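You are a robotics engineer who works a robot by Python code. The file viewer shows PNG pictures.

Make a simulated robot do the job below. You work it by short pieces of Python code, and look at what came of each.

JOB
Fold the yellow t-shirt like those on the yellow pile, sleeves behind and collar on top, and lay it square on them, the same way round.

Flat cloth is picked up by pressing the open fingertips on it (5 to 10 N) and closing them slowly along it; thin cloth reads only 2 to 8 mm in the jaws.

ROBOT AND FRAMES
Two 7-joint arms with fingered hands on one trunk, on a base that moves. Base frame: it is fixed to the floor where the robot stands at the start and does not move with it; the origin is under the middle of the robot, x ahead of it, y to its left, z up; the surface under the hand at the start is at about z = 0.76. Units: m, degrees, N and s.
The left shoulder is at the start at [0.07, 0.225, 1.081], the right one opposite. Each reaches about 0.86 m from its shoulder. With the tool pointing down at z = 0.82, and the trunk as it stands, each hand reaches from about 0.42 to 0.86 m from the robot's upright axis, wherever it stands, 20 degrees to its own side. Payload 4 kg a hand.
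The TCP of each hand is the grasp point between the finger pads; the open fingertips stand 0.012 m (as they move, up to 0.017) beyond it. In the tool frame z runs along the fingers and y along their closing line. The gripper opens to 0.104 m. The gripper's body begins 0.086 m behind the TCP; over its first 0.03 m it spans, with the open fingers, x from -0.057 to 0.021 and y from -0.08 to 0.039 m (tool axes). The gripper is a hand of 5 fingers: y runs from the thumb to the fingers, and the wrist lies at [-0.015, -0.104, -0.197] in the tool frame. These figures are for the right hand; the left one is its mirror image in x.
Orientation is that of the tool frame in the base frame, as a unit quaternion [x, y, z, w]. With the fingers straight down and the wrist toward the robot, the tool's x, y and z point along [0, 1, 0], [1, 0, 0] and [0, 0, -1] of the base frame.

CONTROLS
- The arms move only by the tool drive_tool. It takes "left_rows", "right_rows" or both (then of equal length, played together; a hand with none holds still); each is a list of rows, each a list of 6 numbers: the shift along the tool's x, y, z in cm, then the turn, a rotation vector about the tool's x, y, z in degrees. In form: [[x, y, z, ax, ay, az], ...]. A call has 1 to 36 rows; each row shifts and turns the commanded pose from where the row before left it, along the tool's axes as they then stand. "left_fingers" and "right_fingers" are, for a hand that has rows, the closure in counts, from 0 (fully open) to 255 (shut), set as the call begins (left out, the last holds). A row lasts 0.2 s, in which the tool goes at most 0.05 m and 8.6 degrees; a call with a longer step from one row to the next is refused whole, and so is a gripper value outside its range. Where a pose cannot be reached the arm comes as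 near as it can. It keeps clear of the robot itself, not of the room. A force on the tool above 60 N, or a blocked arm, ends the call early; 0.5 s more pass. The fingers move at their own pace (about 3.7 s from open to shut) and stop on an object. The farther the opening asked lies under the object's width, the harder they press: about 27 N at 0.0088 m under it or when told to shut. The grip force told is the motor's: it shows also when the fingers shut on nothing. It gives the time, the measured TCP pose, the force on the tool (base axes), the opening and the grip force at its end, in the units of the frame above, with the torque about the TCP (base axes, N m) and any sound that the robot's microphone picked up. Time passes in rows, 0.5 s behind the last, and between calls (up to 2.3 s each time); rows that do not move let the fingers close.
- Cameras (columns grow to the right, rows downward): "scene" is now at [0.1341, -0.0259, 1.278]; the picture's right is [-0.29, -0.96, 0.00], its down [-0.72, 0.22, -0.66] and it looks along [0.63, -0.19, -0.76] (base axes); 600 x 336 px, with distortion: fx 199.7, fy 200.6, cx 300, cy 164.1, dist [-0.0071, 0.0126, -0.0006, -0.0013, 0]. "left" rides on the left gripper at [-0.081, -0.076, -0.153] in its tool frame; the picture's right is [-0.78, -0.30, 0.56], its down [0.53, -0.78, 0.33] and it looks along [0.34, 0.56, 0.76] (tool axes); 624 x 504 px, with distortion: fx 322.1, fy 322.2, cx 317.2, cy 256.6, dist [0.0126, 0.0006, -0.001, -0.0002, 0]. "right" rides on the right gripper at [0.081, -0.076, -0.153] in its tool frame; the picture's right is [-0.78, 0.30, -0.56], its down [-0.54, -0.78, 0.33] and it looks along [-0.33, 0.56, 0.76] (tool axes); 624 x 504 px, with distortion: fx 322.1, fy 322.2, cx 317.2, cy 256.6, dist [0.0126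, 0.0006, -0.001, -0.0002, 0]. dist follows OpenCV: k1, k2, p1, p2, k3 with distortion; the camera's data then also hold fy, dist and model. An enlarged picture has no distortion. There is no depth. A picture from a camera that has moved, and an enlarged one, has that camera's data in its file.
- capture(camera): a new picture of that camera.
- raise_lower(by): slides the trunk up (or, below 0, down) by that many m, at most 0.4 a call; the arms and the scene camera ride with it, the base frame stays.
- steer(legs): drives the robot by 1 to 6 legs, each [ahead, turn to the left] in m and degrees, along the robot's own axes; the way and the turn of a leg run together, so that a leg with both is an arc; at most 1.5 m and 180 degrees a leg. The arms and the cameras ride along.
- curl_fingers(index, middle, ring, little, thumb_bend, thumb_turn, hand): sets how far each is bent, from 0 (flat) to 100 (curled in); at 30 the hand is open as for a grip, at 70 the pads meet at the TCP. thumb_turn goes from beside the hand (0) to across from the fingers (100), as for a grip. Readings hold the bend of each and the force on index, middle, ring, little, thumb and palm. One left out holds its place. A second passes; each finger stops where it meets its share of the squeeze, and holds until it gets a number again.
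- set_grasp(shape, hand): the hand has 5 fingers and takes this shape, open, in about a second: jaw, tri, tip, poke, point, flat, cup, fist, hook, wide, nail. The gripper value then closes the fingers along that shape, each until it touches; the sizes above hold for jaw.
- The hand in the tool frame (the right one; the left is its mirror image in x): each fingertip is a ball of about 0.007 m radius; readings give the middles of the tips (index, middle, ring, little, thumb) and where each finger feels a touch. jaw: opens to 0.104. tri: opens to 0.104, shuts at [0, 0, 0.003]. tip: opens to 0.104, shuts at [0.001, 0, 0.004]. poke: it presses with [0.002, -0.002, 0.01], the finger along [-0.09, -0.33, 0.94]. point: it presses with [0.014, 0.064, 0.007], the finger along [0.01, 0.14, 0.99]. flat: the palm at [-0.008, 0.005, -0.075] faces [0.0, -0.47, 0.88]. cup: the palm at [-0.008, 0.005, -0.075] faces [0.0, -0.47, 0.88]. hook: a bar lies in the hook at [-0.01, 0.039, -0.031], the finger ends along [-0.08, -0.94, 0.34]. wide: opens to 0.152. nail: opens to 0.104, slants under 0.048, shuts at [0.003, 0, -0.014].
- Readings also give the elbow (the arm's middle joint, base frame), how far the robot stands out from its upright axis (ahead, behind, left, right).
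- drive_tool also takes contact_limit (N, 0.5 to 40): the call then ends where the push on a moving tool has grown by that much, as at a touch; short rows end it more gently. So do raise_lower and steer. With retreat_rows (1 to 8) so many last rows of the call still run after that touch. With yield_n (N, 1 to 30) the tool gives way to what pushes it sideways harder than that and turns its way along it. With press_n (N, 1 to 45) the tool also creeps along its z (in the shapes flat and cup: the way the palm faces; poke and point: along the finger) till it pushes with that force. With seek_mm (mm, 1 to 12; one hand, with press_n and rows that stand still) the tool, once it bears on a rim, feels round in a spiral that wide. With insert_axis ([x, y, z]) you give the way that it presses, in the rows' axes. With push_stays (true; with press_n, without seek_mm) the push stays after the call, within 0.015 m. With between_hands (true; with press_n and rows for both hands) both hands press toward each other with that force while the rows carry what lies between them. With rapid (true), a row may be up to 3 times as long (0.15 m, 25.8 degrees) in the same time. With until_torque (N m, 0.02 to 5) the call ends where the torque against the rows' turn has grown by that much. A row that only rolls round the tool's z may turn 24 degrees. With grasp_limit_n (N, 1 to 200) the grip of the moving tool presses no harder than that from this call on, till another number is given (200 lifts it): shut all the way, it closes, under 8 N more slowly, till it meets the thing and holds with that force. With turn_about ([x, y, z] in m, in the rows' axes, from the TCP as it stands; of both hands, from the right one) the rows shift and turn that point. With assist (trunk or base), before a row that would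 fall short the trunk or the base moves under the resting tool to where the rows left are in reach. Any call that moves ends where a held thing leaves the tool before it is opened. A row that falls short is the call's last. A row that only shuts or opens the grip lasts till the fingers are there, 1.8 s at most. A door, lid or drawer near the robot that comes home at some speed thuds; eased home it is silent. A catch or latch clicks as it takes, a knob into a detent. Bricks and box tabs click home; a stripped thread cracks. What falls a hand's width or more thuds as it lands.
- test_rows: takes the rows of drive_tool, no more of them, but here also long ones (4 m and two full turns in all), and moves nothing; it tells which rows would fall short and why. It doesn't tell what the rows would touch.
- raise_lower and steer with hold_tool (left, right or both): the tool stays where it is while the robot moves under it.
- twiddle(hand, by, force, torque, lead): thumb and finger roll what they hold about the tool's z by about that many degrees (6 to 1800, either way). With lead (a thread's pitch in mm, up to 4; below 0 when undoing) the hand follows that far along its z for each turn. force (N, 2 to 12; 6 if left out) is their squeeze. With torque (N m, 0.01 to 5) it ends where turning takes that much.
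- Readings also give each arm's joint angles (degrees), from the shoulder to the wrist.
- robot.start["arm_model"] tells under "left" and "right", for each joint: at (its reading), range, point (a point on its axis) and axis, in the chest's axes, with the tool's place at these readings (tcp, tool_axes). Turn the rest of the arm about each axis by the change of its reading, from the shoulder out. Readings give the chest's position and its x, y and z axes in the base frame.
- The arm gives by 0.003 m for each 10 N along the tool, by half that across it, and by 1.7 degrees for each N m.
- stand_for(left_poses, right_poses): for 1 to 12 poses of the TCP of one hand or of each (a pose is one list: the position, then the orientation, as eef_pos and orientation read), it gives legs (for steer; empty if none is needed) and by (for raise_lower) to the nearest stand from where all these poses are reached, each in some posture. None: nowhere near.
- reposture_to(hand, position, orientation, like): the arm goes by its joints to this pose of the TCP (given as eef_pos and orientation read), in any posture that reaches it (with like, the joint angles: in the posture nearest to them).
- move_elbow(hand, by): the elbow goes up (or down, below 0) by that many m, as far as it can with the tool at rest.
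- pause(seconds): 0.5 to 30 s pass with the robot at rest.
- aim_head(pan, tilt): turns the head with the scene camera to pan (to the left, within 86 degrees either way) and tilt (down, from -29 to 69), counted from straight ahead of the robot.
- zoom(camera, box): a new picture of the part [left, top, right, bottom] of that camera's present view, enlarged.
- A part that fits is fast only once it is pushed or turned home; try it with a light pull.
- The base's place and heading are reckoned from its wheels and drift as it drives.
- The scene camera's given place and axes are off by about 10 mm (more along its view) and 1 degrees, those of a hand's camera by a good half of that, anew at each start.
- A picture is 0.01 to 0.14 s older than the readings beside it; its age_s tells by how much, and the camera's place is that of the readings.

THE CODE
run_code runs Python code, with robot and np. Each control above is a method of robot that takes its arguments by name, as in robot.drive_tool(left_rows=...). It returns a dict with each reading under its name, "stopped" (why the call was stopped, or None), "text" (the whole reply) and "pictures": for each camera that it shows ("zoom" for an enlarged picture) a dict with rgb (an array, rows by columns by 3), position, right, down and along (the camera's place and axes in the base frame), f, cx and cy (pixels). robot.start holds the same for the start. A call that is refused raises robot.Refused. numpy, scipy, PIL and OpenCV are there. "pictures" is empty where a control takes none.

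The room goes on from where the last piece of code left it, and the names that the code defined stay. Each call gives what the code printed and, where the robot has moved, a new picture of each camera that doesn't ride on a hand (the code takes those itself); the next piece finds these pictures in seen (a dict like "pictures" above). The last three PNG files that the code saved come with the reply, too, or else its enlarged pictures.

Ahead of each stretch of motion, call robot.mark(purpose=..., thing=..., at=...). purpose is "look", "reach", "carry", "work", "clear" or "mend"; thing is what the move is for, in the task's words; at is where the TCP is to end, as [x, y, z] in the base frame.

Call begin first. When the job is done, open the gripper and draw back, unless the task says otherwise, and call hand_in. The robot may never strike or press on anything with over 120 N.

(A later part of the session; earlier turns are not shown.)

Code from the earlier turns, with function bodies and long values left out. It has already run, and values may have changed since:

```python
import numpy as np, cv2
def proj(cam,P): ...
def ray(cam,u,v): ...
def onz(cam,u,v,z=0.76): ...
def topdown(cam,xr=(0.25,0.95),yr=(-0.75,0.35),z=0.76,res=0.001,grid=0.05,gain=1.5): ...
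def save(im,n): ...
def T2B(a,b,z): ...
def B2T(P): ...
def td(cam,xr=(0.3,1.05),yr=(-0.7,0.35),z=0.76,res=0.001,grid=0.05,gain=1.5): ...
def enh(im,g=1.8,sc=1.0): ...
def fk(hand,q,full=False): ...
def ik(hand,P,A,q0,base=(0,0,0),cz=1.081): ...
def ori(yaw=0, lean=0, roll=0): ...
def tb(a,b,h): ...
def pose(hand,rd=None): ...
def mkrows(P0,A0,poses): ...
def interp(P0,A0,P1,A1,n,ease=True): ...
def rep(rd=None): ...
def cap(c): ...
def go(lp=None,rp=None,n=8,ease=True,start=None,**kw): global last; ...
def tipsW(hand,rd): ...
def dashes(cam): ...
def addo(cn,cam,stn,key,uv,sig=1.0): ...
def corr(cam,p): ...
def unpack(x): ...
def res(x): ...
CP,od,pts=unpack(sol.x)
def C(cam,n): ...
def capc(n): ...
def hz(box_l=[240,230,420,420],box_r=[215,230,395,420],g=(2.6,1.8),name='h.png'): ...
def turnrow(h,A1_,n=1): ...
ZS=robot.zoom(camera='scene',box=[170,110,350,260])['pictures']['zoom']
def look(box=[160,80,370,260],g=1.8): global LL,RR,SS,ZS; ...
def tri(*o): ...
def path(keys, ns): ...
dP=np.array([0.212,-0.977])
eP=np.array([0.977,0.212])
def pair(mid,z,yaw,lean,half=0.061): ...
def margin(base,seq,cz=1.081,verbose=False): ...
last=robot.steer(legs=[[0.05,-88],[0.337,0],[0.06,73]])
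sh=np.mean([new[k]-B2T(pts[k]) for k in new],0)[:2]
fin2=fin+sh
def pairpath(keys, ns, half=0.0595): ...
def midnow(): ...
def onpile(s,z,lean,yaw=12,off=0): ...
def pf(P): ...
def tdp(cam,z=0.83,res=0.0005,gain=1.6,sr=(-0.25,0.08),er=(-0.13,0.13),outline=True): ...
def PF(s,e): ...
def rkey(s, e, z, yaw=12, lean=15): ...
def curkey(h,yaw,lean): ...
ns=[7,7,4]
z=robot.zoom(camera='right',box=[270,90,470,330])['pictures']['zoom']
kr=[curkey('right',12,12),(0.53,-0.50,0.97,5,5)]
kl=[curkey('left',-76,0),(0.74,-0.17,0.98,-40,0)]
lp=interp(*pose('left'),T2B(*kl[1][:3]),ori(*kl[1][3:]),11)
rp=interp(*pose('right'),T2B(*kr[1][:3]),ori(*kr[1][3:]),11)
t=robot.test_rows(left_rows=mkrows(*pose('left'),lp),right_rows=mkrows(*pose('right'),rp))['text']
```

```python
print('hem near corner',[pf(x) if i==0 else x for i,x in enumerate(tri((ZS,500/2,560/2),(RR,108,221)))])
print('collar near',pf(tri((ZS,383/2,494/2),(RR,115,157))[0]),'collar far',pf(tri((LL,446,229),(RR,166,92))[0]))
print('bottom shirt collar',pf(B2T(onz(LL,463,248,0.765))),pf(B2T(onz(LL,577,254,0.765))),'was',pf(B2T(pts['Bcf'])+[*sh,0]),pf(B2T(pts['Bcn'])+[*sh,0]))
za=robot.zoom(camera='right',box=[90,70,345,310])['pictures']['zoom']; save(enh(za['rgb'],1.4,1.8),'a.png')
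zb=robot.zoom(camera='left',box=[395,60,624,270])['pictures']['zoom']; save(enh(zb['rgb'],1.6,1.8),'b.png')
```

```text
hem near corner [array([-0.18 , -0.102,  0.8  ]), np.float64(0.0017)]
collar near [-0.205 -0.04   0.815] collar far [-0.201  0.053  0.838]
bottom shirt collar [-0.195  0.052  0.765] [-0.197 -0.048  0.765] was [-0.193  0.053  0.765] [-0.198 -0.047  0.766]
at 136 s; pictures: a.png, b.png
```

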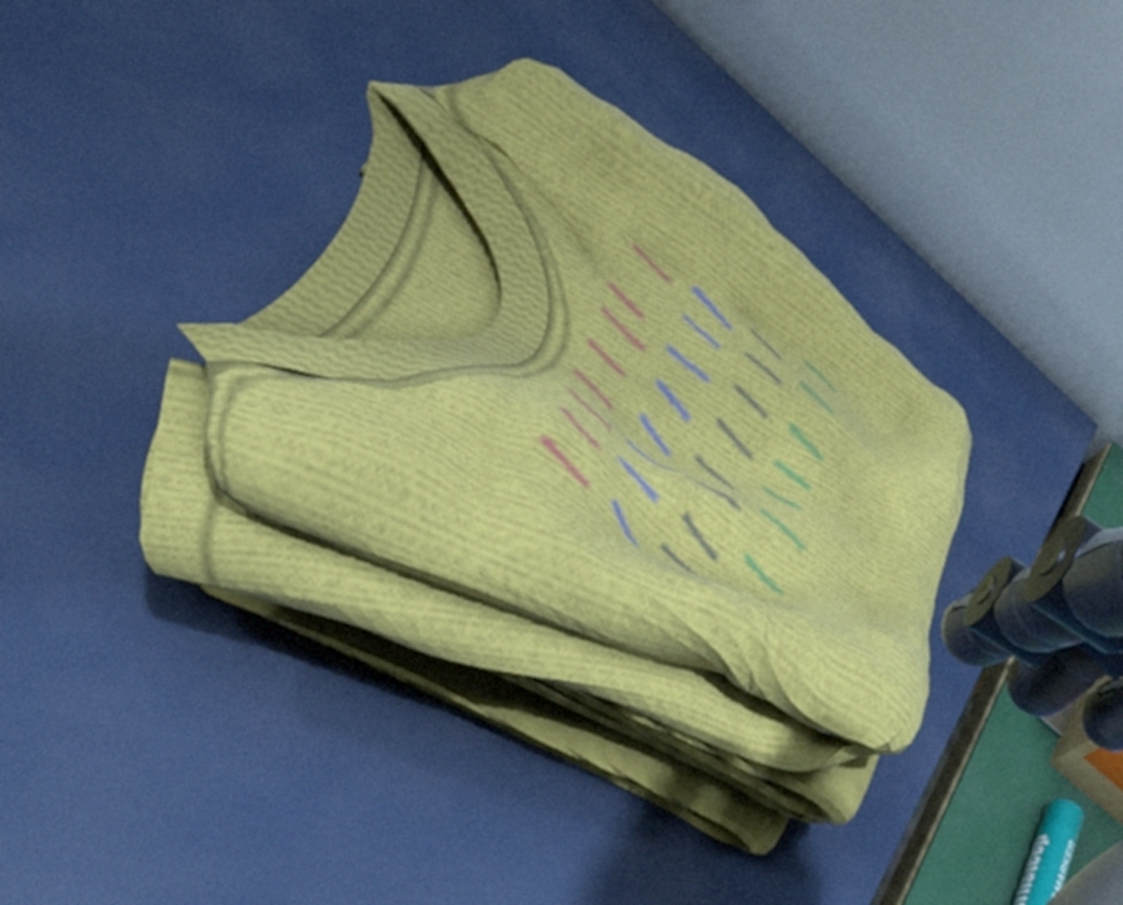

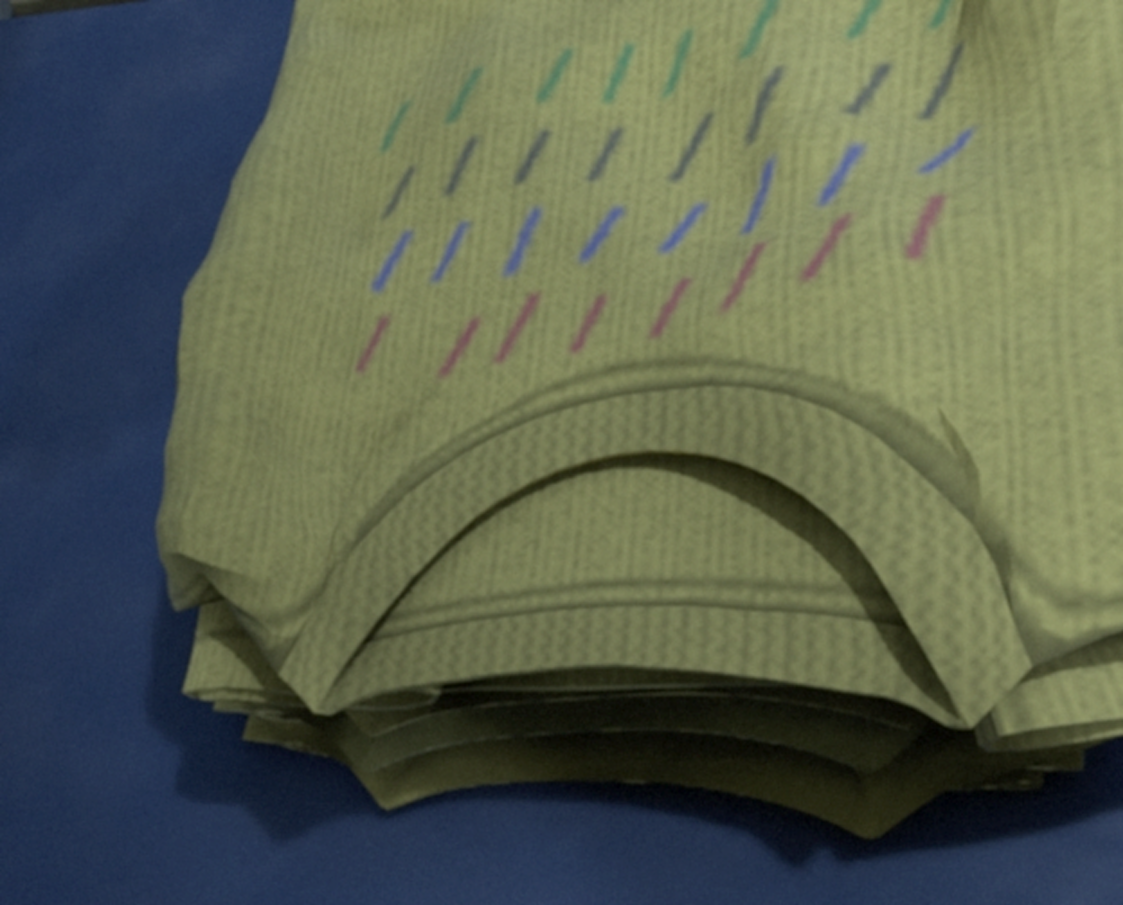

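Request:
hand_in()

```text
Handed in.
```

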